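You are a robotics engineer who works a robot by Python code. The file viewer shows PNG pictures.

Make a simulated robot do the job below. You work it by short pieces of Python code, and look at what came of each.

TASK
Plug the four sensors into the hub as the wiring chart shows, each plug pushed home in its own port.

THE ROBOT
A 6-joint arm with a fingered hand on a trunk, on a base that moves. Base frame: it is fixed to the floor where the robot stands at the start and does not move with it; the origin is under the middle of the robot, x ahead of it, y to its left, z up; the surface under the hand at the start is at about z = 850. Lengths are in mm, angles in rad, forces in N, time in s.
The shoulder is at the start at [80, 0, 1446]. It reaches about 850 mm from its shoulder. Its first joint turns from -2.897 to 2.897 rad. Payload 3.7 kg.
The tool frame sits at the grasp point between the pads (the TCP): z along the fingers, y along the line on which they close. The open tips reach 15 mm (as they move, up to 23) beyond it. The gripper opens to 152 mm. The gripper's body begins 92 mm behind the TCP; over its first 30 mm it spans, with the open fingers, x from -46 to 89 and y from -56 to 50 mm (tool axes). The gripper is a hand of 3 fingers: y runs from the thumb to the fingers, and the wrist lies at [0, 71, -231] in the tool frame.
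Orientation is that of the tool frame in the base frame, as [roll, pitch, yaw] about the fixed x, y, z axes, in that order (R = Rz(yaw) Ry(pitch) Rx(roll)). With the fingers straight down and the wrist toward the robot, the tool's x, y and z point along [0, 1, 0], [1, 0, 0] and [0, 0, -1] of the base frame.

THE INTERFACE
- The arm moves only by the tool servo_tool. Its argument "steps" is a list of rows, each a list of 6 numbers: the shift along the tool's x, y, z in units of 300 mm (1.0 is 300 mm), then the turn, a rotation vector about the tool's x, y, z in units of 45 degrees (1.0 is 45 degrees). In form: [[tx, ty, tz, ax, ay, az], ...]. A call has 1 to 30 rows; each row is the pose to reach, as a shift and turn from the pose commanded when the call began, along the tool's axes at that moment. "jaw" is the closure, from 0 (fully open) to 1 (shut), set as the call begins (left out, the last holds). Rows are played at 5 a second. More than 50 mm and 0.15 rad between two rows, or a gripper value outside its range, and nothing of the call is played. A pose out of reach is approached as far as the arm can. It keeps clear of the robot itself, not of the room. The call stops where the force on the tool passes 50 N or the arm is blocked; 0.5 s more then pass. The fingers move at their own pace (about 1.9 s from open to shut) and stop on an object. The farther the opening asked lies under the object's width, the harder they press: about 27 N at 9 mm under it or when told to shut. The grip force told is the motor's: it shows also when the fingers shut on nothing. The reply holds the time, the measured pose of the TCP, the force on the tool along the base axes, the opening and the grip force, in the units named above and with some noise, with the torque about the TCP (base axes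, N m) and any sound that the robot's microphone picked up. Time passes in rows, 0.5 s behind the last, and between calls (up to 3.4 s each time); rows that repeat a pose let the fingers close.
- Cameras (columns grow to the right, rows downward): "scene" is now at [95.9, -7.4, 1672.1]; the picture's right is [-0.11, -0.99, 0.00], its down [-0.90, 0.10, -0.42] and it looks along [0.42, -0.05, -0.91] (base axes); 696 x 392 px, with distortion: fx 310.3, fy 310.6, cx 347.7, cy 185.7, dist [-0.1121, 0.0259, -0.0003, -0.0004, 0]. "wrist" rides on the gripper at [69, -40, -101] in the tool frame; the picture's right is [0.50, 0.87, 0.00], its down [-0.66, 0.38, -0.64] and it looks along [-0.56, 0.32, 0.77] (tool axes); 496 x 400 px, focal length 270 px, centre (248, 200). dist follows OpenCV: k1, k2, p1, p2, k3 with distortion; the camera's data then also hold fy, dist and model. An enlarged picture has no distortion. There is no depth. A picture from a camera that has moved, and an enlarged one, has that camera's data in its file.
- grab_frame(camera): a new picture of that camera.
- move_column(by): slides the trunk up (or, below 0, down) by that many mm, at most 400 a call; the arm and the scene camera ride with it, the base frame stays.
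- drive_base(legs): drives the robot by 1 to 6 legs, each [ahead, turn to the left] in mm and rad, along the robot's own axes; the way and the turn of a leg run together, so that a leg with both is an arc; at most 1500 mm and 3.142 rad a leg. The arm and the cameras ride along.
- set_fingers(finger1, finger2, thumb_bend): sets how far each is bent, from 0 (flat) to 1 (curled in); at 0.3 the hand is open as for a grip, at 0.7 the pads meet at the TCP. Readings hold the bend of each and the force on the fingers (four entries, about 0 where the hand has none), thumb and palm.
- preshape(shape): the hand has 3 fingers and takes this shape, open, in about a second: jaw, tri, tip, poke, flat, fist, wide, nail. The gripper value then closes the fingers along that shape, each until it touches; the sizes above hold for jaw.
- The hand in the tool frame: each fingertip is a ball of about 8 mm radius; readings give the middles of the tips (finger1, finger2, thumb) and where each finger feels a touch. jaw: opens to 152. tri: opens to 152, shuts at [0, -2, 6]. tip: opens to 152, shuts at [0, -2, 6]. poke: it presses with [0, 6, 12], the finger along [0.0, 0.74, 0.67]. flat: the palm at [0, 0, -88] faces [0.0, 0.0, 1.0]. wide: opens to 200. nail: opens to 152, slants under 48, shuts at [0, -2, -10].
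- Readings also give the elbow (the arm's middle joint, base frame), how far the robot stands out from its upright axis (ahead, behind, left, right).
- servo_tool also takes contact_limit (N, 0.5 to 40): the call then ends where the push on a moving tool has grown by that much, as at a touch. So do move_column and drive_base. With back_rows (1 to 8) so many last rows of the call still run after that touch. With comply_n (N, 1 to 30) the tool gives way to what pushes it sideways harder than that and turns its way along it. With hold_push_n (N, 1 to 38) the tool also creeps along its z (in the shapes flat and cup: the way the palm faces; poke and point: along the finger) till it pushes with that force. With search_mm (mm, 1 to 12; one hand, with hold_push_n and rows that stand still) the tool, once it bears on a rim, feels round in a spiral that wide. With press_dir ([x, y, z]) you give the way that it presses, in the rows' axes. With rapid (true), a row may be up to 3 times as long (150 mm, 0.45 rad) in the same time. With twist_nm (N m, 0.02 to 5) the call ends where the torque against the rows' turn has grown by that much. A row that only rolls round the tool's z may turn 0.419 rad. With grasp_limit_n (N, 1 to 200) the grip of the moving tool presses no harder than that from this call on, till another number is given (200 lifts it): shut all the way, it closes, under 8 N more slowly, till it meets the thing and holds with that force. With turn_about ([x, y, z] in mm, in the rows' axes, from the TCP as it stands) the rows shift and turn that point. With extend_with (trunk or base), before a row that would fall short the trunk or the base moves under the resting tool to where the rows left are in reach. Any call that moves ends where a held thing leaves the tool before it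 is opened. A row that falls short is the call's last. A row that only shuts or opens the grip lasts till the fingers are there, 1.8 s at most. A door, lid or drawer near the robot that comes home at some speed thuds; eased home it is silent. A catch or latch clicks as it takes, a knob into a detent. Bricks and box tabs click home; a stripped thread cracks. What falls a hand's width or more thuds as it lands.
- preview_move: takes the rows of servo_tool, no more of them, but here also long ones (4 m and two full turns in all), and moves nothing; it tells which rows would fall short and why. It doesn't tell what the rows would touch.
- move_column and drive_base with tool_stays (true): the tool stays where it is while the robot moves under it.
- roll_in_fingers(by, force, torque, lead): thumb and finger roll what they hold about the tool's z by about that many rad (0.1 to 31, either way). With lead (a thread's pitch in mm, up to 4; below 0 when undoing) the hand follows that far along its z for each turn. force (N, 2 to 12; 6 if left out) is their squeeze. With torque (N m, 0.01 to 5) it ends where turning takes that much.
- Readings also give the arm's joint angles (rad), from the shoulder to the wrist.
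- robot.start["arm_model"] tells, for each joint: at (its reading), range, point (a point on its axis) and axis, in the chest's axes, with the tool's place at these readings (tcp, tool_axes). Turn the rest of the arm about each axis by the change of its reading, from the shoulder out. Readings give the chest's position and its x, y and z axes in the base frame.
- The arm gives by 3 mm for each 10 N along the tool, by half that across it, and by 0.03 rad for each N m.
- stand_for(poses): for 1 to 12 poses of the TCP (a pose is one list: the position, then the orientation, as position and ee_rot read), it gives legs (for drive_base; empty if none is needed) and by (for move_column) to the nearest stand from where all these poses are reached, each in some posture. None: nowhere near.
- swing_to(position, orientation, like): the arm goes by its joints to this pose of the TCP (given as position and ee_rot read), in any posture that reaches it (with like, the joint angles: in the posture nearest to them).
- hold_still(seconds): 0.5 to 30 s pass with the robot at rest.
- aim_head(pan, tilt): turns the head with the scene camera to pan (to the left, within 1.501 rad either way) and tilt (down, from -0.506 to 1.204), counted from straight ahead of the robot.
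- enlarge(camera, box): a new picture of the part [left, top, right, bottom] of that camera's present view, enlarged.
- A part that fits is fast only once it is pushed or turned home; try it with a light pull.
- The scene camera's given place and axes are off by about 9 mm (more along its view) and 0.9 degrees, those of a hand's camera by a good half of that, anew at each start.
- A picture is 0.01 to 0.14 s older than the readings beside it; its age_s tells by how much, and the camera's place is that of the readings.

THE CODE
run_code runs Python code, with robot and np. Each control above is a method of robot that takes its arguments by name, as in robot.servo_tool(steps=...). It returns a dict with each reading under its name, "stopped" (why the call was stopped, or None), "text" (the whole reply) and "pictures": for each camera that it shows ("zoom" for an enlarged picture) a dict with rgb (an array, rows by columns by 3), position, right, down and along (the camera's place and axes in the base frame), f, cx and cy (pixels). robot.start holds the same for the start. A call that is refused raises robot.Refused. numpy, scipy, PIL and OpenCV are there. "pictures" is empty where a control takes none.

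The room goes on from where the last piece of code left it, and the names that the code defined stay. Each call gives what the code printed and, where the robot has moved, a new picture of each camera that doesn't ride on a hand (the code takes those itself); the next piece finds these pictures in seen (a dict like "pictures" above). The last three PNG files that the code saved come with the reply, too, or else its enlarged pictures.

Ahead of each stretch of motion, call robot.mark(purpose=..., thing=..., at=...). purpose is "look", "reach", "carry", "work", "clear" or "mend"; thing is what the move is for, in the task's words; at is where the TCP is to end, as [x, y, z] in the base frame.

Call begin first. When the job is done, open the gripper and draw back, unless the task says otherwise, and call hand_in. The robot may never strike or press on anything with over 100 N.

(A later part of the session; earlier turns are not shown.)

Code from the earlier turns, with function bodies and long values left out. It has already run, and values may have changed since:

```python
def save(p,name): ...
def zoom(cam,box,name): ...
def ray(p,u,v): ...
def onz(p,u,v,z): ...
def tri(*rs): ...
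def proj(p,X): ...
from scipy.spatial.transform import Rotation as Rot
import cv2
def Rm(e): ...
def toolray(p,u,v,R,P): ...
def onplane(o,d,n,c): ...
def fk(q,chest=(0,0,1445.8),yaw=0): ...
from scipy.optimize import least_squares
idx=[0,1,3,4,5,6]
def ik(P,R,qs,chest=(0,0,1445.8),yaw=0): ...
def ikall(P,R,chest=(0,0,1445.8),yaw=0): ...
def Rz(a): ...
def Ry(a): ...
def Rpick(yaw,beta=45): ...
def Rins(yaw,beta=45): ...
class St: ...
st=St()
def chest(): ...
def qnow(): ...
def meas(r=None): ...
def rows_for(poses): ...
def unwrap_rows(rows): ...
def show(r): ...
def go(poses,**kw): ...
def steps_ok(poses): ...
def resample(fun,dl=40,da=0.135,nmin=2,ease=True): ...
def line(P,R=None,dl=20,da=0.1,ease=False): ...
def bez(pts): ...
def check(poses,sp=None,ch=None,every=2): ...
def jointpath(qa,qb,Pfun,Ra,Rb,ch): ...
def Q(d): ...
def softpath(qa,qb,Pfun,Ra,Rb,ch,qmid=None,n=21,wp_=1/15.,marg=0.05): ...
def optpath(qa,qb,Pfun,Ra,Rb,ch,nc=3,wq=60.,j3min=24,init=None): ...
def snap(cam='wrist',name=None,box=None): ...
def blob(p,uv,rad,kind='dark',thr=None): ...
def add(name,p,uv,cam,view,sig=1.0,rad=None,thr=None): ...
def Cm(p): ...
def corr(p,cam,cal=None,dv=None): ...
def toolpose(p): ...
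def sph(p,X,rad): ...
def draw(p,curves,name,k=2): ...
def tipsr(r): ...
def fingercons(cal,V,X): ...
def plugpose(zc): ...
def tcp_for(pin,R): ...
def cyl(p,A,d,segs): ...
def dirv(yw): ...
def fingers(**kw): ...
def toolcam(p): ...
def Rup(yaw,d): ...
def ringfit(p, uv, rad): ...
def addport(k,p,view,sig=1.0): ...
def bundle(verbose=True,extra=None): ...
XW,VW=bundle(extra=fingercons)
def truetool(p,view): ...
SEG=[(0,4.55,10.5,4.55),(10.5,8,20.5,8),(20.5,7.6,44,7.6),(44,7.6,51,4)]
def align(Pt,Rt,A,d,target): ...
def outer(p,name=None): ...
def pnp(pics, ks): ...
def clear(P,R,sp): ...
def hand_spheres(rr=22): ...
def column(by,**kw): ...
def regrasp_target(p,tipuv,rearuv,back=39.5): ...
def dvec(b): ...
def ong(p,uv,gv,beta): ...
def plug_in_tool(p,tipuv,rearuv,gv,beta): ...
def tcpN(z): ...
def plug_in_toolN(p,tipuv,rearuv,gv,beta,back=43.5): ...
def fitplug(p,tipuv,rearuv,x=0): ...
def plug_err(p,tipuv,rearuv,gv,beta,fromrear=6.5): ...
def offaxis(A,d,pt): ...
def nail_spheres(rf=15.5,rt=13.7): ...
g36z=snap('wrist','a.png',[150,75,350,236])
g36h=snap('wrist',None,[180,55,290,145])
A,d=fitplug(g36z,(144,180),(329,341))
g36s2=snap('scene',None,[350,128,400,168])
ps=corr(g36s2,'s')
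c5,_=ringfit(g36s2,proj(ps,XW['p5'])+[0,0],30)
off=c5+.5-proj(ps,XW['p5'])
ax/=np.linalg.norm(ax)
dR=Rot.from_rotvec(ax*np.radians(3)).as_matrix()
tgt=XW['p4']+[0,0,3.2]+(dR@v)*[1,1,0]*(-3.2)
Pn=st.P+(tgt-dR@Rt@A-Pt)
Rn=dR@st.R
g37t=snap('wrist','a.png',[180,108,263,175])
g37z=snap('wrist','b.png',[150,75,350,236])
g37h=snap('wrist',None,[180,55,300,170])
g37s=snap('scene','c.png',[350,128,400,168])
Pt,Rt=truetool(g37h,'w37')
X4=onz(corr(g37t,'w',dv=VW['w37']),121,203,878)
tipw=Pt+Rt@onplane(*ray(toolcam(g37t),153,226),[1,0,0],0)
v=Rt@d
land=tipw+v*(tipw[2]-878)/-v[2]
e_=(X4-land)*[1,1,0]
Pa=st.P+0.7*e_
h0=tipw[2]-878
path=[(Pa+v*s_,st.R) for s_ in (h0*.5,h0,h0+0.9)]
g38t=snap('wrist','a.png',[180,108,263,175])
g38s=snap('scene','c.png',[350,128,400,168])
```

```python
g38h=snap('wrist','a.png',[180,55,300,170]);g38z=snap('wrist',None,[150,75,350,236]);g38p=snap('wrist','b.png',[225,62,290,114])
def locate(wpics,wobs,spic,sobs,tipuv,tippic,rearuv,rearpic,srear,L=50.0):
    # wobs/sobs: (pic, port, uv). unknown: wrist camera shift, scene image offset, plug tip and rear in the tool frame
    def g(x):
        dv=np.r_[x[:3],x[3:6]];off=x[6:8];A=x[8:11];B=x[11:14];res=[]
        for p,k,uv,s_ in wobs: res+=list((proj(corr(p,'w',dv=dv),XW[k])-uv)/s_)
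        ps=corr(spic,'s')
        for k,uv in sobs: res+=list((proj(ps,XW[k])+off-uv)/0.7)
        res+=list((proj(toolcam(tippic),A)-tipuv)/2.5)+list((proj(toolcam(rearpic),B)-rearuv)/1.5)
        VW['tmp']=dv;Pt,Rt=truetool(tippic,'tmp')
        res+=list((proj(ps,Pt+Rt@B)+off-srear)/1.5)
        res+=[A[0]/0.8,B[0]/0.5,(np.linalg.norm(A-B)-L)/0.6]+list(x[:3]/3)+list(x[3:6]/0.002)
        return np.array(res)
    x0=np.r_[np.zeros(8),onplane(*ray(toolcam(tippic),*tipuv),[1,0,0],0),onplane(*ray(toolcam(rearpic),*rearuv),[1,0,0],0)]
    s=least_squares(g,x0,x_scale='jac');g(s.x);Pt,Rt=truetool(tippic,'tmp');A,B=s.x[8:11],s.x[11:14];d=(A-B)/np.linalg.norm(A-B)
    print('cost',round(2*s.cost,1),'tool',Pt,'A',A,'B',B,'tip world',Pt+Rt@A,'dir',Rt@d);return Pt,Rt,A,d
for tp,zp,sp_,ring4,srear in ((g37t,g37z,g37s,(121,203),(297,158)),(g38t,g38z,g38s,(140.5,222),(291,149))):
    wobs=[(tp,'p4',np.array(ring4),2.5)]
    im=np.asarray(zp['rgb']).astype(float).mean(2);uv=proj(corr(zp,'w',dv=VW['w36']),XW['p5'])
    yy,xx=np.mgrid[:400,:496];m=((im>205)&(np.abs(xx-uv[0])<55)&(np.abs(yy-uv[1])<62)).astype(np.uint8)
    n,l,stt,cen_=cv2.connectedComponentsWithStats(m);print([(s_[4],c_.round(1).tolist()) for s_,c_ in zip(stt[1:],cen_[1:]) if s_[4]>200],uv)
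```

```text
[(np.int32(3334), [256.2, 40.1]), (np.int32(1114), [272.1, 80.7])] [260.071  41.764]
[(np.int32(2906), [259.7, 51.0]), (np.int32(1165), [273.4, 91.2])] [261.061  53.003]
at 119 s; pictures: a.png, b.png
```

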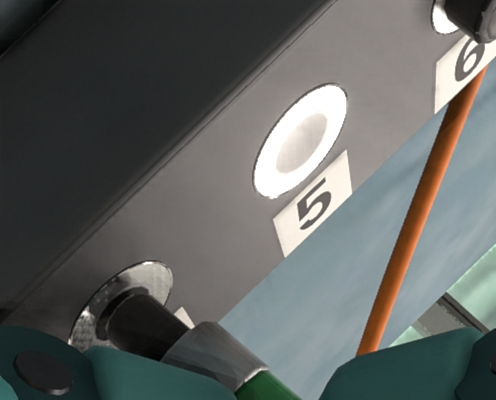

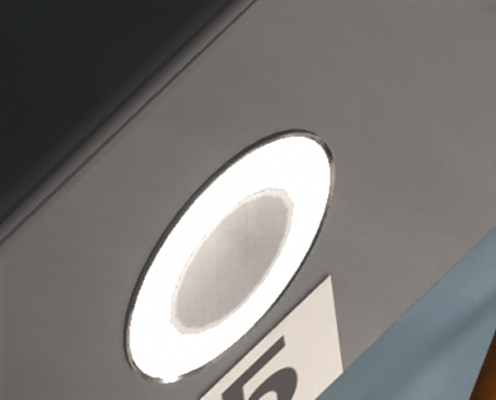

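```python
c5,_=ringfit(g38s,(399,234),30);print(c5)
Pt,Rt,A,d=locate(None,[(g38t,'p4',np.array((142,222.)),3),(g38p,'p5',np.array((232.5,260.5)),1.5)],g38s,[('p5',c5+.5)],(153,226),g38t,(329,341),g38z,(291.5,149.5))
print('port',XW['p4'],st.P)
c5,_=ringfit(g37s,(399,234),30)
_=locate(None,[(g37t,'p4',np.array((122,203.)),2.5),(g37z,'p5',np.array((257.5,41.0)),1.0)],g37s,[('p5',c5+.5)],(153,226),g37t,(329,341),g37z,(297.5,158.5))
```

```text
[398.409 234.301]
cost 5.1 tool [ 496.906 -107.647  913.341] A [  0.698 -25.548  20.03 ] B [-0.25  19.01  -3.985] tip world [ 497.455 -108.145  880.878] dir [ 0.152  0.087 -0.984]
port [ 493.725 -107.758  877.962] [ 494.34  -106.914  913.174]
cost 5.7 tool [ 493.059 -107.84   913.893] A [  0.76  -25.559  19.912] B [ 0.16  18.943 -4.305] tip world [ 493.73  -108.3    881.495] dir [ 0.146  0.091 -0.985]
at 119 s; pictures: none, as the robot has not moved
```

```python
tipw=Pt+Rt@A;v=Rt@d;h0=tipw[2]-878
e_=(XW['p4']-tipw)*[1,1,0]-np.array([0.2,0.1,0]);Pa=st.P+e_
path=[(st.P+e_*0.7,st.R),(Pa+[0,0,-h0*0.5],st.R),(Pa+[0,0,-h0],st.R),(Pa+[0,0,-h0-1.2],st.R)]
r=go(path+[path[-1]],contact_limit=3)
g39t=snap('wrist','a.png',[180,108,263,175]);g39s=snap('scene','c.png',[350,128,400,168])
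```

```text
t 120.6 | stopped None | position [489.1, -108.0, 909.7] | ee_rot [2.241, -0.003, -0.941] | ft_force [-1.2, -0.7, 2.0] | torque [-0.02, 0.0, -0.01] | gripper_width 10.3 | finger_force 4.2 | bend [0.71, 0.71, 0.59] | finger forces [4.0, 3.9, 0.0, 0.0, 0.0, 0.1] | fingertips [[13.1, 8.4, -6.2], [-12.4, 6.9, -4.6], [0.3, -13.7, -9.8]] | q [   3.   43.   55.   -8. -107.  139.] chest [-0.9, -0.2, 1333.7]
   touch [[7.0, 8.2, -3.3], [-6.5, 9.2, -3.3], None]
   joints allow a turn about the tool's z of [0.698, -0.698]
at 121 s; pictures: scene, a.png, c.png
```

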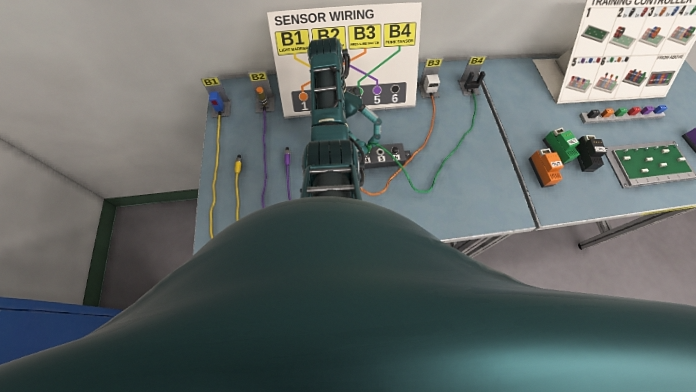

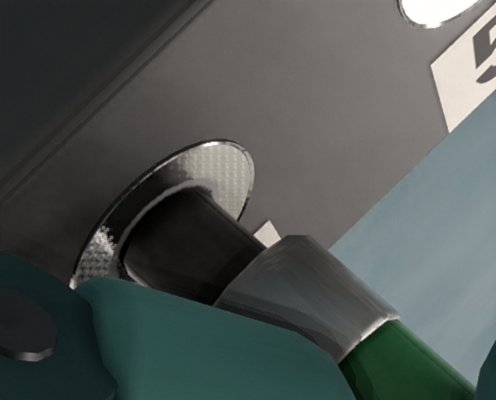

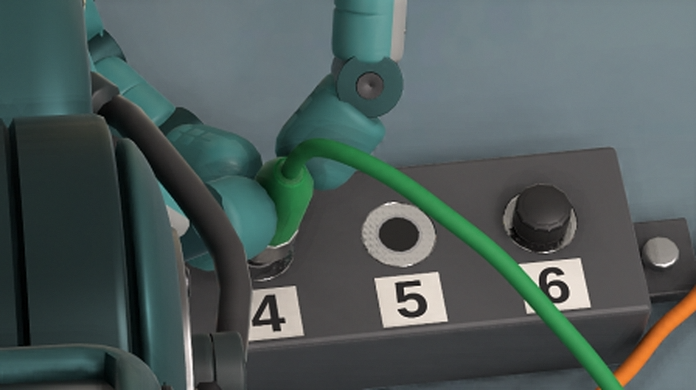

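```python
Pa=st.P.copy();bk=v*[1,1,0]*40.4
path=[(Pa+bk*s_+[0,0,-z],st.R) for s_,z in ((.2,0),(.4,0.2),(.6,0.6),(.8,1.2),(1,1.9),(1,2.6),(1,2.6),(1,2.6))]
r=go(path,contact_limit=5)
g40t=snap('wrist','a.png',[180,108,263,175]);g40z=snap('wrist','b.png',[150,75,350,236]);g40s=snap('scene','c.png',[350,128,400,168])
```

```text
t 122.3 | stopped None | position [497.7, -104.2, 908.2] | ee_rot [2.241, -0.003, -0.941] | ft_force [0.6, -0.4, 3.3] | torque [-0.04, 0.01, -0.04] | gripper_width 10.4 | finger_force 4.6 | bend [0.71, 0.71, 0.59] | finger forces [4.4, 4.3, 0.0, 0.0, 0.0, 0.1] | fingertips [[13.1, 8.4, -6.2], [-13.6, 8.0, -4.5], [0.3, -13.7, -9.8]] | q [   3.   44.   52.   -8. -105.  140.] chest [-1.4, 1.3, 1333.2]
   mean force [-0.45, -0.03, 3.12]
   touch [[7.4, 9.0, -2.1], [-6.9, 9.4, -1.1], None]
   joints allow a turn about the tool's z of [0.698, -0.524]
at 122 s; pictures: scene, a.png, b.png, c.png
```

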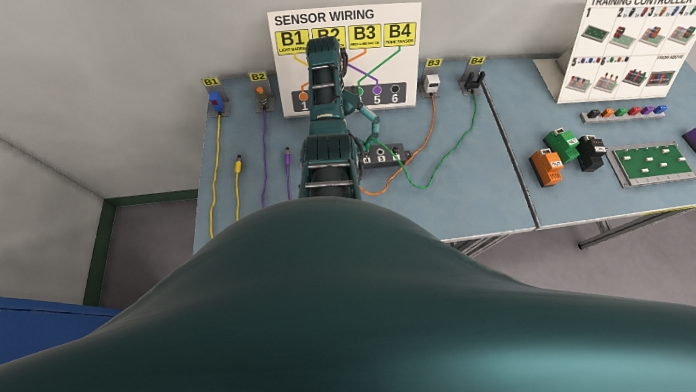

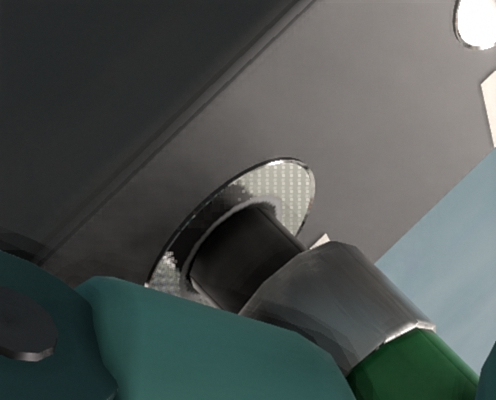

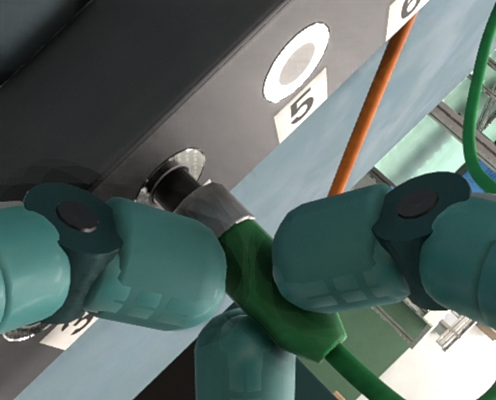

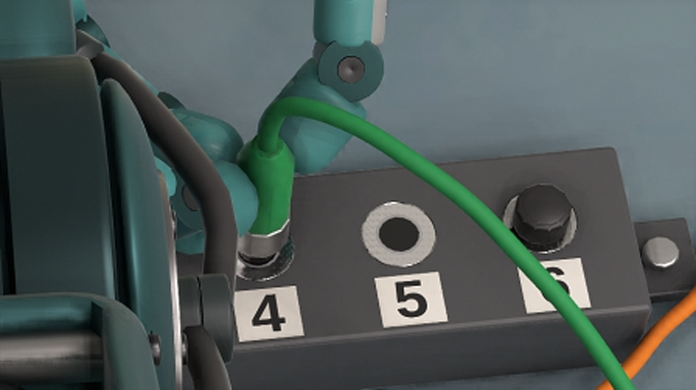

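```python
c5,_=ringfit(g40s,(399,234),30);ps=corr(g40s,'s');off=c5+.5-proj(ps,XW['p5'])
print('upright rear would be at',proj(ps,XW['p4']+[0,0,47.5])+off,'seen (269,148); px/mm',ps['f']/((XW['p4']-ps['position'])@ps['along']))
Pa=st.P.copy()
r=go([(Pa+[0,0,1.5],st.R)]+[(Pa+[-0.8,-0.6,3.0],st.R)]*5)
g41t=snap('wrist','a.png',[180,108,263,175]);g41s=snap('scene','c.png',[350,128,400,168])
```

```text
upright rear would be at [269.544 148.087] seen (269,148); px/mm 3.832107299281003
t 123.6 | stopped None | position [495.7, -104.4, 910.3] | ee_rot [2.241, -0.003, -0.941] | ft_force [-0.6, -0.6, -1.8] | torque [0.05, 0.01, 0.0] | gripper_width 10.4 | finger_force 3.5 | bend [0.71, 0.71, 0.59] | finger forces [3.8, 3.7, 0.0, 0.1, 0.1, 0.1] | fingertips [[13.1, 8.4, -6.2], [-13.6, 8.0, -4.5], [0.3, -13.7, -9.8]] | q [   3.   44.   53.   -8. -106.  140.] chest [0.2, 0.0, 1334.3]
   mean force [-0.75, -0.16, -0.96]
   touch [[6.6, 9.6, -3.1], [-7.1, 8.9, -2.1], None]
   joints allow a turn about the tool's z of [0.698, -0.524]
at 124 s; pictures: scene, a.png, c.png
```

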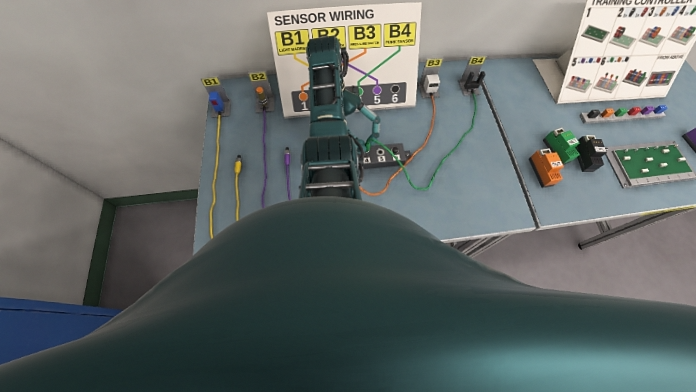

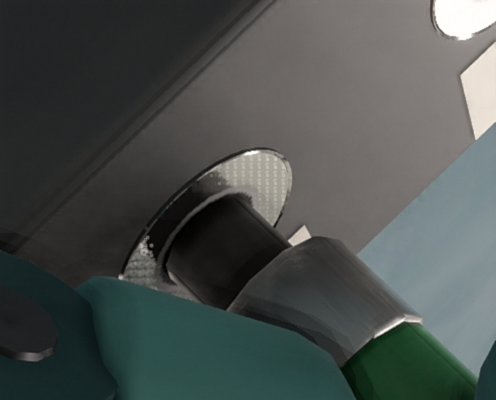

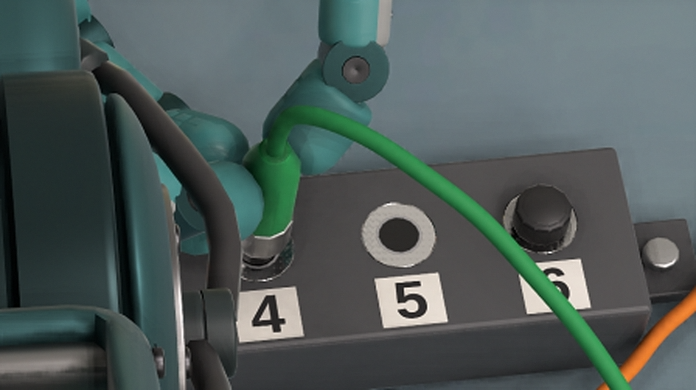

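```python
Pb=st.P.copy()
r=go([(Pb+[0,0,-1.7],st.R),(Pb+[0,0,-3.3],st.R),(Pb+[0,0,-3.3],st.R)])
g42t=snap('wrist','b.png',[180,108,263,175])
r=fingers(finger1=0.63,finger2=0.63)
g43z=snap('wrist','a.png',[150,75,350,236]);g43s=snap('scene','c.png',[350,128,400,168])
```

```text
t 124.5 | stopped None | position [495.9, -103.8, 907.4] | ee_rot [2.241, -0.004, -0.941] | ft_force [0.4, -0.7, 2.8] | torque [-0.01, 0.05, 0.0] | gripper_width 10.4 | finger_force 4.6 | bend [0.71, 0.71, 0.59] | finger forces [4.1, 3.9, 0.1, 0.0, 0.0, 0.0] | fingertips [[13.1, 8.4, -6.2], [-13.6, 8.0, -4.5], [0.3, -13.7, -9.8]] | q [   3.   44.   52.   -8. -105.  140.] chest [-1.4, -0.4, 1333.4]
   touch [[7.1, 8.7, -1.8], [-7.2, 9.8, -2.0], None]
   joints allow a turn about the tool's z of [0.698, -0.524]
t 125.7 | stopped None | position [495.9, -103.2, 905.8] | ee_rot [2.241, -0.003, -0.941] | ft_force [-0.5, 1.3, 0.2] | torque [0.0, 0.01, 0.0] | gripper_width 12.4 | finger_force 0.0 | bend [0.69, 0.69, 0.6] | finger forces [0.1, 0.0, 0.0, 0.0, 0.0, 0.1] | fingertips [[14.2, 8.0, 0.0], [-14.2, 7.8, 0.1], [0.3, -13.7, -9.8]] | q [   3.   44.   52.   -8. -105.  140.] chest [-0.9, -0.4, 1333.3]
   mean force [0.07, 0.22, 0.47]
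at 126 s; pictures: scene, b.png, a.png, c.png
```

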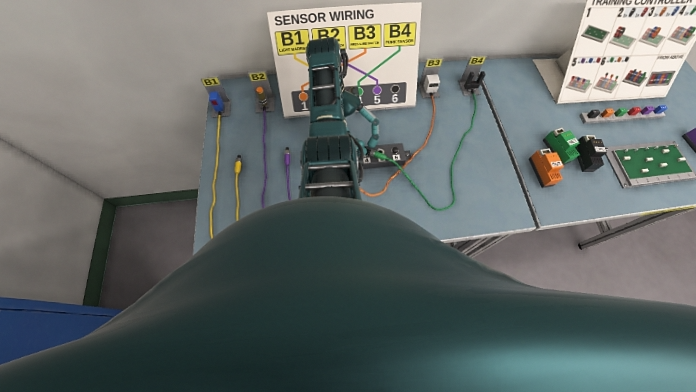

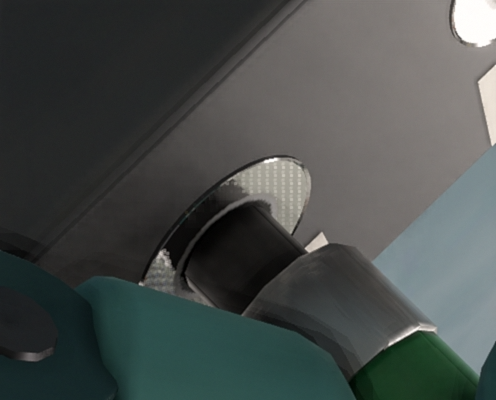

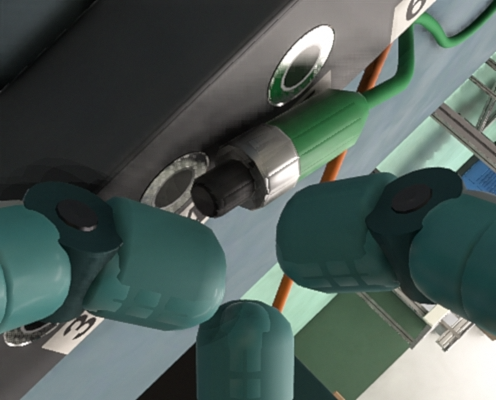

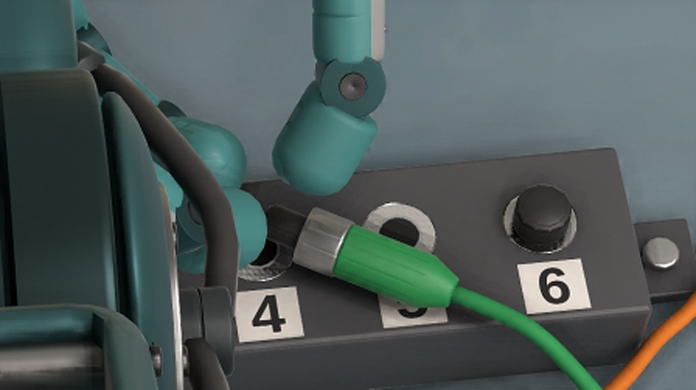

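```python
g44z=snap('wrist','a.png',[150,55,350,216]);g44s=snap('scene','c.png',[350,128,420,178]);g44w=snap('scene','b.png',[330,70,500,230])
```

```text
at 126 s; pictures: a.png, c.png, b.png
```

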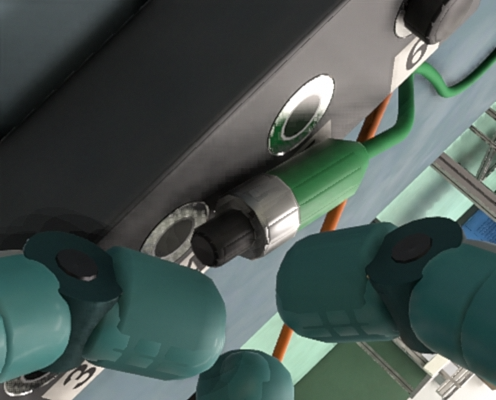

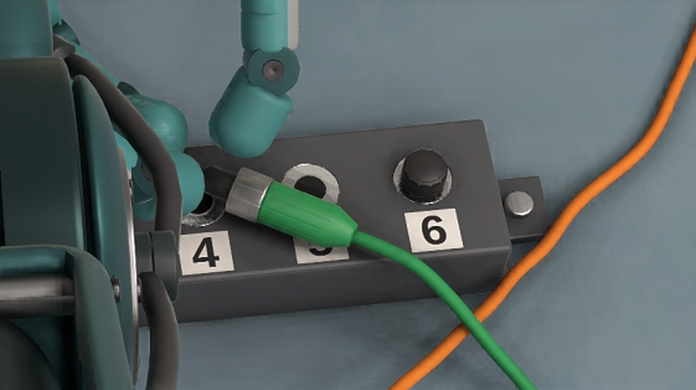

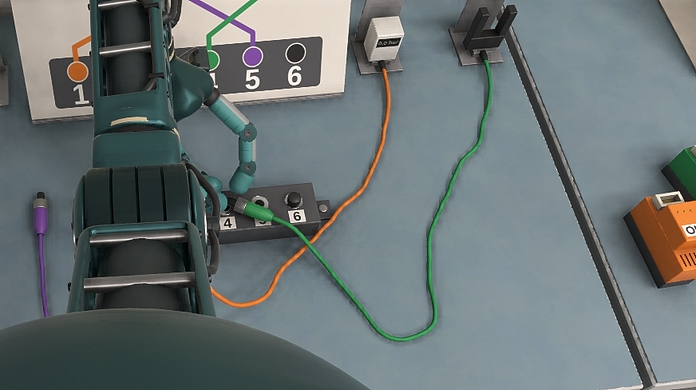

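```python
ps=corr(g44s,'s');off=np.array([424.,180.])*0
# scene offset from port 5 in the unobstructed earlier picture (same camera pose)
c5,_=ringfit(g42s if 'g42s' in globals() else g41s,(399,234),30);p_=corr(g41s,'s');d5=XW['p5']-onz(p_,*(c5+.5),878);print('scene corr',d5)
def sc(u,v,z): return onz(ps,u,v,z)+d5*[1,1,0]
N1=sc(232,188,885.5);N2=sc(265,200,885.5);Bq=sc(354,234,885.2);print('nut front',N1,'nut rear',N2,'rear',Bq)
print('cap6 top',sc(424,166,886.5),'ring6',sc(423,177,878),'front edge',sc(300,266,877.3),sc(505,250,877.3),'back edge',sc(300,135,877.3),sc(480,121,877.3))
print('green cable',[sc(*q).round() for q in ((400,256,882),(435,281,875),(470,320,865))])
VW['tmp']=VW['w36'];pc=corr(g44z,'w',dv=VW['w36'])
X5=onz(pc,301,115,878);print('wrist p5',X5,'tip',onz(pc,206,246,885.5)+XW['p5']-X5)
yawg=np.degrees(np.arctan2(*(N1-Bq)[[1,0]]));print(yawg,np.linalg.norm(N1-Bq))
CAP=XW['p5']+(XW['p5']-XW['p4'])
def Rroll(yaw,beta,rho): return Rot.from_rotvec(dirv(yaw)*np.radians(-rho)).as_matrix()@Rpick(yaw,beta)
def fing(rr,az):
    c,sn=np.cos(np.radians(az)),np.sin(np.radians(az));a=np.array([rr*c,rr*sn,-9.]);b=np.array([(rr+21.6)*c,(rr+21.6)*sn,-15.6]);p=np.array([(50+rr*.55)*c,(50+rr*.55)*sn,-42])
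    return [a+(b-a)*t for t in np.linspace(0,1,6)]+[b+(p-b)*t for t in np.linspace(0.2,1,5)]
def hubclear(P,R,rr):
    out=[]
    for az in (30,150,270):
        X=P+np.array(fing(rr,az))@R.T
        hb=np.linalg.norm(np.maximum(0,np.maximum(np.array([466,-205,850])-X,X-np.array([521,30,877.3]))),axis=1)-9.4
        cp=np.hypot(np.maximum(0,np.hypot(X[:,0]-CAP[0],X[:,1]-CAP[1])-7),np.maximum(0,X[:,2]-886.5))-9.4
        out+=[hb.min(),cp.min()]
    return np.round(out,1)
for beta in (40,46):
  for rho in (0,8,14,20):
    R_=Rroll(yawg,beta,rho);C=Bq+dirv(yawg)*12
    P_=C-R_@np.array([0,9,-4.3])
    print(beta,rho,'f1 side z',(R_[:,0])[2].round(2),'open',hubclear(P_,R_,21),'shut',hubclear(P_,R_,15.5),[np.degrees(q[idx]).round().tolist() for q in [ik(P_,R_,Q([45,30,60,60,-100,140]),chest())[0]]],round(ik(P_,R_,Q([45,30,60,60,-100,140]),chest())[1],1))
```

```text
scene corr [ 0.083 -0.339 -0.036]
nut front [ 492.617 -118.432  885.5  ] nut rear [ 487.011 -128.382  885.5  ] rear [ 471.591 -154.955  885.2  ]
cap6 top [ 493.544 -181.537  886.5  ] ring6 [ 494.475 -182.662  878.   ] front edge [ 466.158 -137.372  877.3  ] [ 464.848 -204.387  877.3  ] back edge [ 515.269 -145.144  877.3  ] [ 514.259 -205.592  877.3  ]
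green cable [array([ 464., -169.,  882.]), array([ 457., -180.,  875.]), array([ 447., -192.,  865.])]
wrist p5 [ 492.712 -144.67   878.   ] tip [ 496.223 -111.141  885.464]
60.07066618812946 42.14423172751756
40 0 f1 side z 0.0 open [-0.7 -7.4  2.9 39.  21.4 43.9] shut [ 1.  -5.8  3.  35.6 17.8 39.5] [[46.0, 24.0, 70.0, 81.0, -106.0, 91.0]] 0.0
40 8 f1 side z 0.14 open [ 3.6 -4.5  0.8 39.1 21.2 45.7] shut [ 4.7 -2.8  1.1 35.9 17.7 41.1] [[47.0, 20.0, 75.0, 81.0, -106.0, 85.0]] 0.0
40 14 f1 side z 0.24 open [ 5.5 -0.9 -0.6 39.1 20.7 46.9] shut [ 6.   0.2 -0.3 36.1 17.3 42.2] [[47.0, 18.0, 79.0, 82.0, -106.0, 80.0]] 0.0
40 20 f1 side z 0.34 open [ 7.2  2.4 -2.  38.8 20.  48. ] shut [ 7.2  3.3 -1.8 36.1 16.7 43.3] [[48.0, 16.0, 81.0, 82.0, -105.0, 74.0]] 0.0
46 0 f1 side z 0.0 open [-2.5 -8.7  2.5 38.9 23.3 43. ] shut [-0.5 -7.6  2.7 35.4 19.4 38.6] [[47.0, 25.0, 63.0, 85.0, -107.0, 87.0]] 0.0
46 8 f1 side z 0.14 open [ 2.6 -5.9  0.6 39.  23.1 44.9] shut [ 3.9 -4.1  0.9 35.7 19.2 40.3] [[48.0, 22.0, 68.0, 86.0, -108.0, 81.0]] 0.0
46 14 f1 side z 0.24 open [ 5.  -2.5 -0.9 38.9 22.6 46.2] shut [ 5.8 -1.2 -0.5 35.8 18.8 41.5] [[49.0, 20.0, 71.0, 86.0, -108.0, 76.0]] 0.0
46 20 f1 side z 0.34 open [ 6.8  1.  -2.3 38.6 21.8 47.5] shut [ 7.   1.8 -1.9 35.8 18.1 42.7] [[49.0, 18.0, 74.0, 87.0, -108.0, 70.0]] 0.0
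at 126 s; pictures: none, as the robot has not moved
```

```python
BETA=38;RHO=16
Rg=Rroll(yawg,BETA,RHO);Cg=Bq+dirv(yawg)*13;Cg[2]=885.2
CN=np.array([0,9,-4.3]);Pgrasp=Cg-Rg@CN
upv=-(Rg@np.array([0,np.sin(np.radians(BETA)),np.cos(np.radians(BETA))]));print(upv)
print(hubclear(Pgrasp,Rg,21.6),hubclear(Pgrasp,Rg,15.5))
Ppre=Pgrasp+upv*19
st.P=np.array([495.9,-103.6,906.3])
up=[(st.P+[1,1,5],st.R),(st.P+[3,2,13],st.R)]
qa,_=ik(*up[-1],qnow(),chest());qb,e=ik(Ppre,Rg,Q([47,18,79,82,-106,80]),chest());print(np.degrees(qb[idx]),e)
f=optpath(qa,qb,bez([up[-1][0],up[-1][0]+[2,-3,28],Ppre+[0,0,32],Ppre]),st.R,Rg,chest(),wq=25)
rs=resample(f,dl=15,da=0.125);path=up+rs
sp=nail_spheres(21.6,21.6)
check(path,sp)
def plugclear(P,R,sp,A,B,rad=8):
    X=P+sp[:,:3]@R.T;d=B-A;t=np.clip((X-A)@d/(d@d),0,1);return (np.linalg.norm(X-(A+t[:,None]*d),axis=1)-sp[:,3]-rad).min()
print([round(plugclear(P,R,sp,Bq,Bq+dirv(yawg)*48)) for P,R in path])
print(robot.preview_move(steps=unwrap_rows(rows_for(path)))['text'])
```

```text
[-0.239  0.138  0.961]
[ 6.2  1.  -1.2 39.8 20.2 48.7] [ 6.5  2.1 -0.8 36.6 16.6 43.4]
[  46.752   15.871   86.878   81.373 -105.478   83.878] 2.0122368943501936e-13
22 rows [np.float64(8.306623862918075), 0.11917055106189459]
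0 [ 497. -103.  911.] [   2.   45.   52.   -7. -106.  140.] 0.0 [25. -3. 46.  7. 36.]
2 [ 499. -102.  920.] [   4.   45.   53.   -5. -107.  142.] 0.0 [36.  4. 51.  9. 41.]
4 [ 499. -104.  924.] [   9.   46.   56.    5. -108.  147.] 0.0 [47. 15. 60. 18. 53.]
6 [ 500. -106.  930.] [  16.   45.   60.   18. -109.  150.] 0.0 [59. 27. 69. 28. 71.]
8 [ 497. -111.  934.] [  22.   42.   66.   32. -110.  148.] 0.0 [72. 37. 79. 38. 84.]
10 [ 493. -116.  935.] [  27.   39.   71.   44. -110.  142.] 0.0 [73. 36. 92. 52. 85.]
12 [ 488. -121.  932.] [  32.   35.   75.   55. -110.  134.] 0.0 [ 68.  31. 110.  70.  86.]
14 [ 484. -125.  928.] [  36.   31.   80.   64. -109.  124.] 0.0 [ 65.  28. 131.  91.  88.]
16 [ 481. -129.  923.] [  40.   26.   83.   71. -109.  112.] 0.0 [ 62.  25. 156. 116.  90.]
18 [ 480. -131.  916.] [  44.   21.   86.   77. -107.   99.] 0.0 [ 55.  21. 159. 141.  92.]
20 [ 478. -132.  908.] [  46.   17.   87.   81. -106.   86.] 0.0 [ 38.   9. 160. 150.  90.]
21 [ 478. -132.  906.] [  47.   16.   87.   81. -105.   84.] 0.0 [ 34.   7. 160. 152.  89.]
[15, 21, 21, 23, 26, 29, 32, 35, 36, 35, 34, 32, 30, 28, 27, 25, 23, 21, 19, 15, 12, 11]
every row is in reach
fingertips at the last pose, as now bent (base frame): [[487.0, -145.0, 905.0], [464.0, -132.0, 897.0], [476.0, -126.0, 922.0]]
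at 126 s; pictures: scene
```

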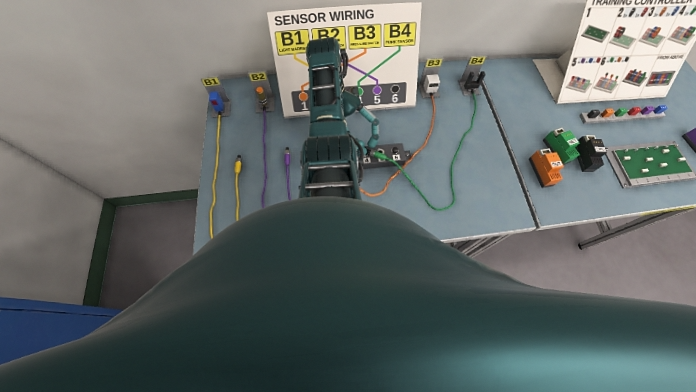

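```python
robot.mark(purpose='mend',thing='pick the green plug up from the hub top',at=Pgrasp.round().tolist())
r=go(up)
r=go(rs+[rs[-1]],jaw=0.815)
g45z=snap('wrist','a.png',[150,95,350,256]);g45=snap('wrist','b.png');g45s=snap('scene','c.png',[345,120,425,185])
```

```text
t 126.6 | stopped None | position [498.9, -99.8, 918.8] | ee_rot [2.242, -0.003, -0.943] | ft_force [0.6, 0.0, -0.2] | torque [-0.02, -0.02, -0.02] | gripper_width 19.2 | finger_force 0.1 | bend [0.64, 0.64, 0.99] | finger forces [0.0, 0.1, 0.0, 0.0, 0.0, 0.0] | fingertips [[17.6, 9.9, 5.1], [-17.5, 10.0, 5.8], [0.3, -13.7, -9.8]] | q [   2.   45.   53.   -8. -107.  140.] chest [-1.0, -0.4, 1333.3]
   joints allow a turn about the tool's z of [0.698, -0.524]
t 130.9 | stopped None | position [477.9, -133.1, 905.5] | ee_rot [-2.476, -0.281, -0.53] | ft_force [-0.5, 0.0, -0.5] | torque [0.02, 0.0, -0.02] | gripper_width 27.1 | finger_force 0.0 | bend [0.69, 0.69, 0.54] | finger forces [0.1, 0.0, 0.0, 0.0, 0.1, 0.1] | fingertips [[18.9, 11.6, -10.6], [-18.5, 11.1, -9.3], [-0.2, -23.2, -8.9]] | q [  47.   16.   87.   81. -105.   84.] chest [-1.0, -0.5, 1333.3]
   joints allow a turn about the tool's z of [1.396, -0.175]
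at 131 s; pictures: scene, a.png, b.png, c.png
```

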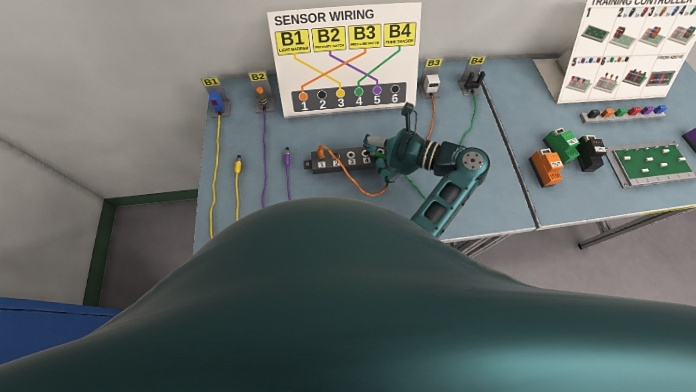

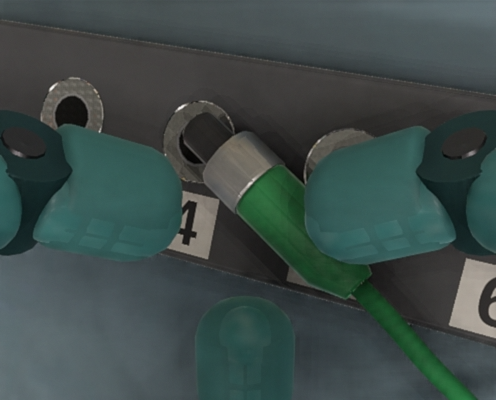

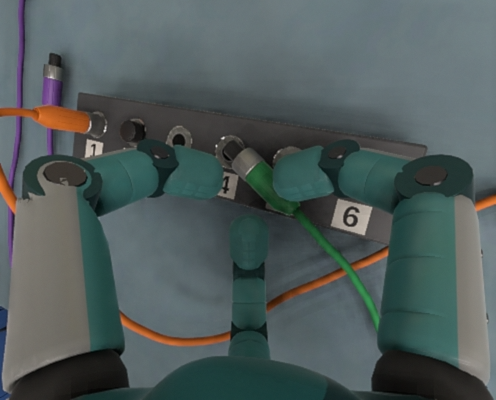

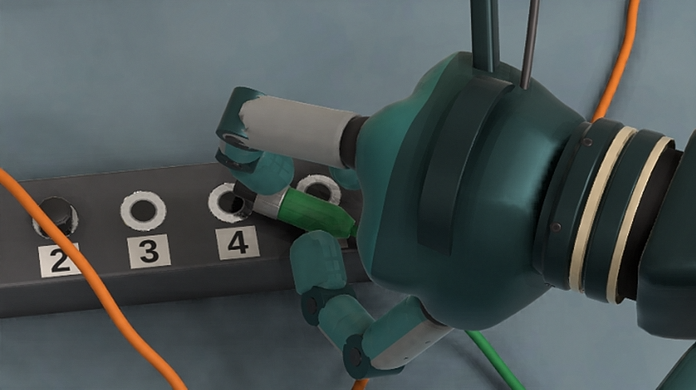

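```python
def pnp2(obs):
    def g(x):
        res=[]
        for p,k,uv,s_ in obs: res+=list((proj(corr(p,'w',dv=x),XW[k])-np.array(uv))/s_)
        return np.r_[res,x/np.array([2.5,2.5,2.5,.002,.002,.002])]
    s=least_squares(g,np.zeros(6),x_scale='jac');print('pnp',s.x[:3],np.degrees(s.x[3:]),round(2*s.cost,1));return s.x
g45h=snap('wrist','a.png',[80,100,200,170])
XW['p6']=CAP;XW['p2']=(XW['p1']+XW['p3'])/2
c3,_=ringfit(g45z,(72,114),26);print(c3)
VW['w45']=pnp2([(g45z,'p3',c3+.5,1.0),(g45z,'p4',(199,143),2.0),(g45,'p1',(96.5,124.5),0.8)])
Pt,Rt=truetool(g45z,'w45');pc=corr(g45z,'w',dv=VW['w45'])
A_=onz(pc,200,130,885.4);B_=onz(pc,359,283,885.2);yw=np.degrees(np.arctan2(*(A_-B_)[[1,0]]));print('tool',Pt,st.P,'plug',A_,B_,np.linalg.norm(A_-B_),yw,'scene rear',Bq)
Rg=Rroll((yw+yawg)/2,BETA,RHO);Cg=B_+dirv(yw)*12.5
dR=Rg@Rt.T;print(np.degrees(Rot.from_matrix(dR).as_rotvec()))
Pgrasp=Cg-Rg@CN;print('move',Pgrasp-Pt,hubclear(Pgrasp,Rg,21.6))
```

```text
[ 71.04  113.097]
pnp [0.446 0.934 0.48 ] [-0.009  0.001 -0.008] 2.8
tool [ 477.111 -134.983  905.135] [ 477.883 -132.339  905.533] plug [ 496.133 -111.248  885.4  ] [ 471.409 -154.571  885.2  ] 49.882436369130254 60.28777975141617 scene rear [ 471.591 -154.955  885.2  ]
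[-0.12   0.06   0.402]
move [  4.823   0.013 -17.866] [ 6.2  0.9 -0.8 40.  20.2 48.8]
at 131 s; pictures: a.png
```

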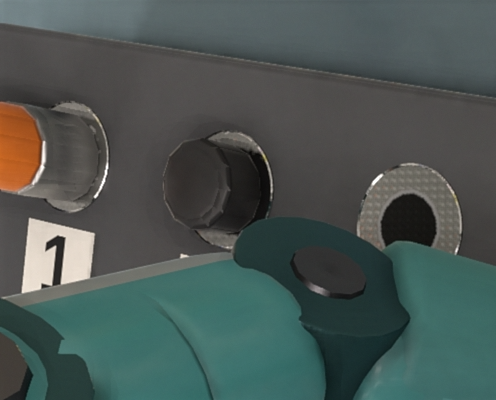

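```python
Pd=st.P+(Pgrasp-Pt);Rd=dR@st.R
path=[(Pd+upv*s_,Rd) for s_ in (16,12,8,5,3,1.5,0,-1,-1)]
r=go(path,contact_limit=4)
g46z=snap('wrist','a.png',[150,95,350,256]);g46s=snap('scene','c.png',[345,120,425,185]);g46=snap('wrist','b.png')
print(st.P,Pd)
```

```text
t 133.0 | stopped stopped in row 8: the force on the tool changed by as much as was asked; the commanded pose now lies on the row's line, as far along as the tool got | position [482.1, -133.1, 891.5] | ee_rot [-2.478, -0.278, -0.52] | ft_force [-1.6, -0.6, 1.7] | torque [-0.03, 0.07, 0.0] | gripper_width 27.7 | finger_force 0.0 | bend [0.69, 0.69, 0.55] | finger forces [0.0, 2.5, 0.0, 0.0, 0.0, 0.0] | fingertips [[18.9, 11.6, -10.6], [-18.5, 11.1, -9.3], [-0.2, -23.2, -8.9]] | q [  46.   16.   83.   81. -105.   81.] chest [-1.6, -0.4, 1333.4]
   touch [None, [-16.8, 15.5, -2.6], None]
   joints allow a turn about the tool's z of [1.571, -0.175]
   stopped in row 8 the force on the tool changed by as much as was asked; the commanded pose now lies on the row's line, as far along as the tool got
[ 482.1 -133.1  891.5] [ 482.706 -132.326  887.667]
at 133 s; pictures: scene, a.png, c.png, b.png
```

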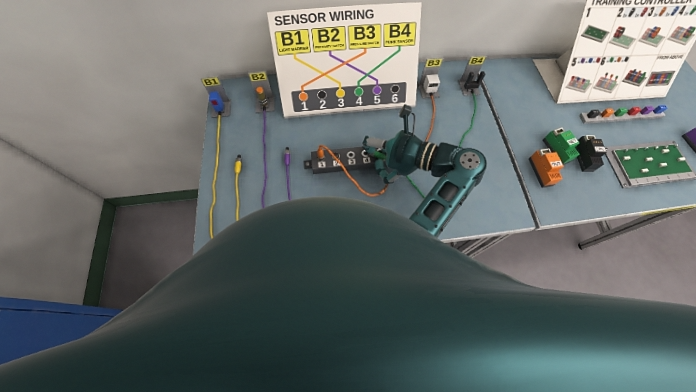

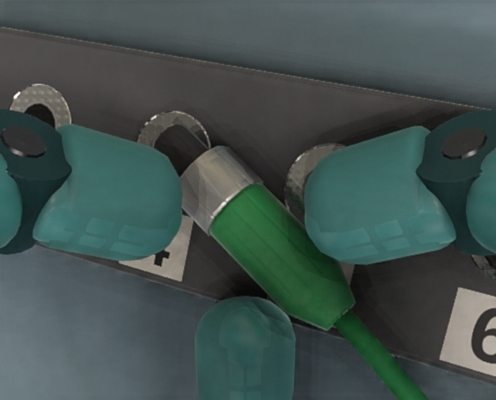

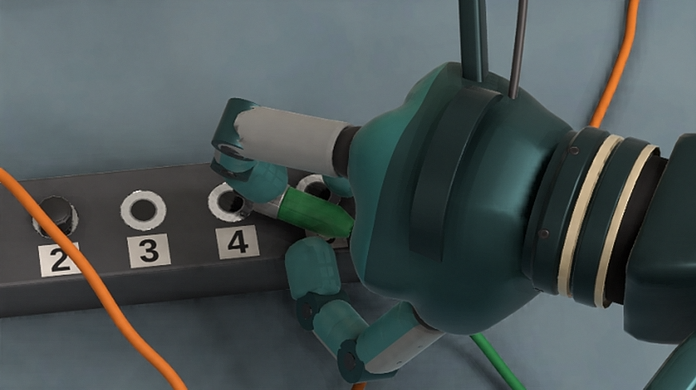

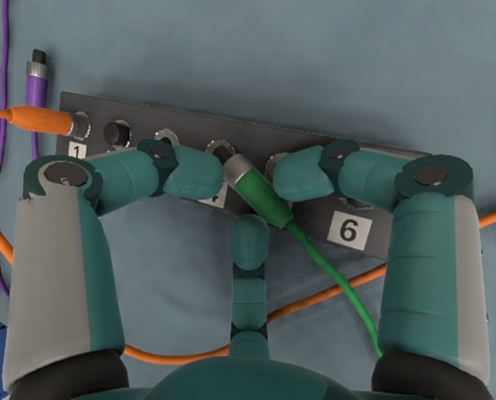

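```python
a=snap('wrist','h1w.png',None) if False else None
r=robot.grab_frame(camera='wrist');pw=r['pictures']['wrist']
from PIL import Image
Image.fromarray(np.asarray(pw['rgb']).astype(np.uint8)).resize((992,800),Image.BICUBIC).save('h1w.png')
r=robot.enlarge(camera='wrist',box=[150,95,350,256]);pz=r['pictures']['zoom'];Image.fromarray(np.asarray(pz['rgb']).astype(np.uint8)).resize((992,800),Image.BICUBIC).save('h1z.png')
r=robot.enlarge(camera='scene',box=[300,90,440,169+20]);ps=r['pictures']['zoom'];Image.fromarray(np.asarray(ps['rgb']).astype(np.uint8)).save('h1s.png')
print(pz['rgb'].shape,ps['rgb'].shape)
```

```text
(400, 496, 3) (390, 696, 3)
at 133 s; pictures: h1w.png, h1z.png, h1s.png
```

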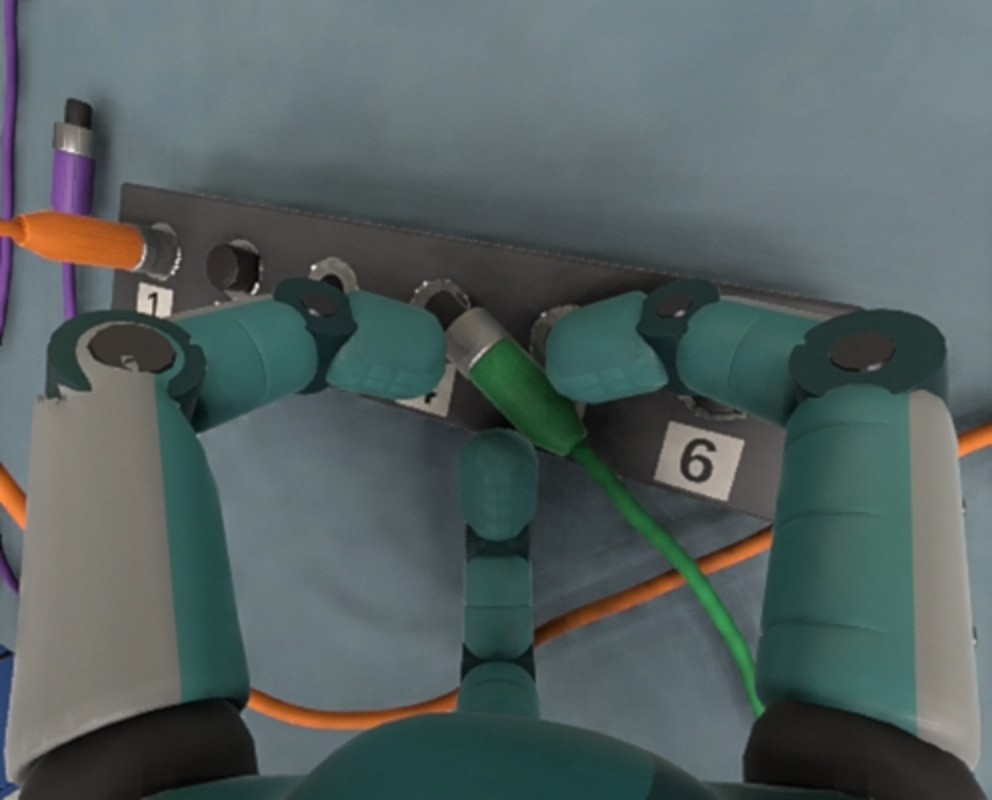

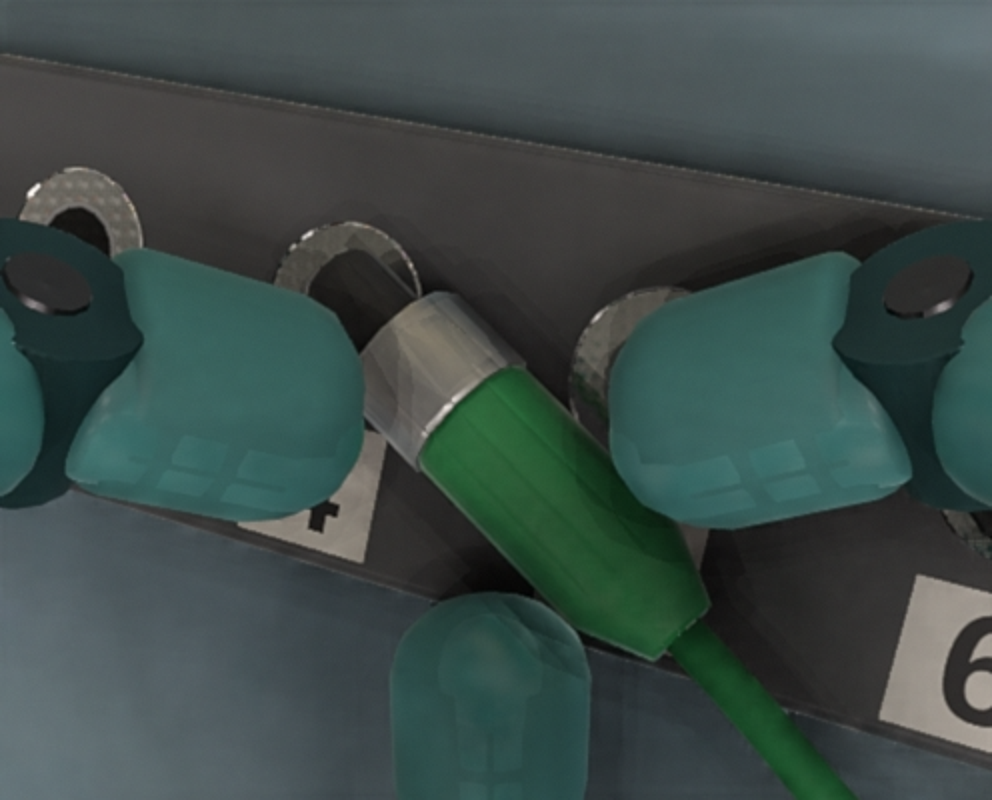

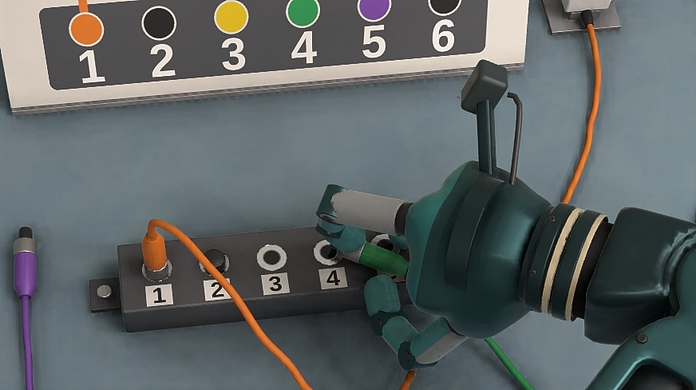

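```python
for i,r in enumerate(st.log):
    if r.get('shape')=='nail':
        P,R=meas(r);T=np.array(r['fingertips'])
        print(i,r['t'],P,'w',r['gripper_width'],'ff',r['finger forces'][:5],'F',r['ft_force'],'tips',T.round(1).tolist(),'z',np.round((P+T@R.T)[:,2],1),'touch',r.get('touch'))
```

```text
43 73.9 [ 514.  -431.9  906.7] w 142.1 ff [0.0, 0.0, 0.0, 0.1, 0.0] F [0.6, 0.5, -0.2] tips [[70.4, 40.3, 6.9], [-71.3, 41.3, 7.5], [0.0, -84.3, 6.2]] z [880.4 879.5 943.7] touch None
44 78.4 [ 515.  -430.7  892.8] w 25.6 ff [0.0, 0.1, 0.0, 0.0, 0.0] F [-0.3, 0.2, -0.2] tips [[18.2, 10.7, -10.5], [-17.5, 10.0, -9.6], [0.6, -20.5, -9.5]] z [896.5 896.1 911.3] touch None
45 79.8 [ 521.5 -432.3  873.3] w 29.5 ff [0.1, 0.0, 0.0, 0.0, 0.0] F [-0.8, 0.3, -0.4] tips [[20.4, 11.0, -9.7], [-19.8, 11.4, -9.1], [0.0, -23.1, -10.8]] z [877.5 876.8 892.8] touch None
46 82.4 [ 524.5 -431.2  856.2] w 29.9 ff [0.0, 0.1, 0.1, 0.0, 0.5] F [-0.4, 0.6, 1.5] tips [[20.4, 11.0, -9.7], [-19.8, 11.4, -9.1], [0.3, -24.0, -9.9]] z [860.4 859.6 875.3] touch [None, None, [-0.4, -17.4, -2.0]]
47 84.5 [ 525.2 -431.1  857.5] w 13.7 ff [7.0, 6.8, 0.0, 0.0, 4.3] F [-0.2, -0.7, 3.2] tips [[12.7, 7.8, -9.6], [-14.1, 7.9, -9.4], [-0.4, -10.2, -14.6]] z [863.  862.6 875. ] touch [[7.4, 8.7, -3.6], [-7.5, 9.5, -4.1], [1.4, -5.3, -7.5]]
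48 86.3 [ 525.7 -430.2  883.8] w 13.2 ff [3.9, 3.9, 0.1, 0.0, 0.6] F [0.4, -0.7, 0.1] tips [[12.7, 7.8, -9.6], [-14.1, 7.9, -9.4], [-0.4, -14.3, -10.5]] z [889.3 889.  899.3] touch [[6.5, 9.0, -5.5], [-7.2, 9.5, -3.8], [0.9, -9.9, -2.8]]
49 87.5 [ 524.9 -431.   909.6] w 11.8 ff [11.9, 12.3, 0.0, 0.0, 2.4] F [-0.5, 0.1, -0.9] tips [[13.6, 7.2, -8.4], [-14.1, 7.9, -9.4], [0.3, -8.7, -14.6]] z [914.2 914.8 926.5] touch [[6.3, 9.1, -3.0], [-6.6, 8.6, -3.3], [1.5, -2.6, -7.2]]
55 95.6 [ 506.4 -438.9  879.4] w 28.8 ff [0.0, 0.0, 0.0, 0.0, 0.0] F [-0.5, 0.1, 0.3] tips [[20.0, 12.7, -9.8], [-20.0, 12.5, -9.7], [0.4, -24.4, -9.6]] z [878.8 878.7 902.4] touch None
56 97.4 [ 508.1 -441.2  862.9] w 28.8 ff [0.1, 0.0, 0.1, 0.0, 0.1] F [1.0, 0.0, 0.6] tips [[20.0, 12.7, -9.8], [-20.0, 12.5, -9.7], [0.4, -24.4, -9.6]] z [862.3 862.2 885.9] touch None
57 99.6 [ 505.8 -441.3  860.8] w 20.6 ff [0.0, 3.3, 0.0, 0.1, 0.0] F [-1.3, 0.7, 2.3] tips [[14.8, 8.7, -10.6], [-13.9, 6.9, -14.3], [0.7, -18.3, -10.9]] z [863.4 867.3 880.9] touch [None, [-4.4, 9.1, -7.2], None]
58 101.3 [ 508.2 -441.2  858.2] w 6.6 ff [0.0, 1.3, 0.0, 0.0, 0.0] F [0.4, -0.4, 1.3] tips [[9.7, 5.0, -10.6], [-10.1, 6.2, -10.4], [-0.3, -12.8, -10.3]] z [863.1 862.2 874.3] touch [None, [-28.9, 22.6, -8.2], None]
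59 103.3 [ 527.9 -441.7  867.7] w 31.0 ff [0.0, 0.0, 0.0, 0.1, 0.1] F [-0.2, -0.4, -0.3] tips [[20.5, 11.4, -10.7], [-21.0, 12.6, -9.5], [-0.2, -22.6, -10.4]] z [868.6 866.9 890.2] touch None
60 104.5 [ 530.7 -441.7  859.7] w 31.0 ff [0.1, 0.0, 0.0, 0.0, 0.0] F [0.0, -0.3, 0.0] tips [[20.5, 11.4, -10.7], [-21.0, 12.6, -9.5], [-0.2, -22.6, -10.4]] z [860.6 858.9 882.2] touch None
61 105.6 [ 530.6 -441.3  861.1] w 21.9 ff [1.1, 1.6, 0.0, 0.1, 0.0] F [0.1, -0.4, 3.1] tips [[16.5, 10.0, -10.0], [-16.2, 10.2, -10.3], [0.7, -19.8, -10.1]] z [862.4 862.4 881.6] touch [[36.1, 26.9, -9.3], [-35.8, 25.8, -9.4], None]
62 106.8 [ 531.3 -441.4  859.9] w 14.1 ff [12.2, 14.8, 0.0, 0.1, 4.0] F [-1.3, 1.8, 4.6] tips [[12.7, 8.3, -10.0], [-13.5, 7.6, -10.3], [0.4, -7.4, -15.1]] z [862.3 862.9 876.2] touch [[6.0, 9.4, -4.4], [-6.8, 8.9, -4.5], [-0.4, -1.5, -10.0]]
63 108.9 [ 531.7 -431.1  891.9] w 11.5 ff [2.9, 3.2, 0.0, 0.0, 0.0] F [0.4, -0.1, 0.2] tips [[13.5, 8.1, -8.6], [-13.3, 8.6, -9.3], [0.3, -13.7, -9.8]] z [893.3 893.5 908.2] touch [[6.9, 9.0, -6.0], [-7.2, 9.1, -5.2], None]
75 130.9 [ 477.9 -133.1  905.5] w 27.1 ff [0.1, 0.0, 0.0, 0.0, 0.1] F [-0.5, 0.0, -0.5] tips [[18.9, 11.6, -10.6], [-18.5, 11.1, -9.3], [-0.2, -23.2, -8.9]] z [911.9 900.8 925.9] touch None
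76 133.0 [ 482.1 -133.1  891.5] w 27.7 ff [0.0, 2.5, 0.0, 0.0, 0.0] F [-1.6, -0.6, 1.7] tips [[18.9, 11.6, -10.6], [-18.5, 11.1, -9.3], [-0.2, -23.2, -8.9]] z [897.8 886.9 911.9] touch [None, [-16.8, 15.5, -2.6], None]
at 133 s; pictures: none, as the robot has not moved
```

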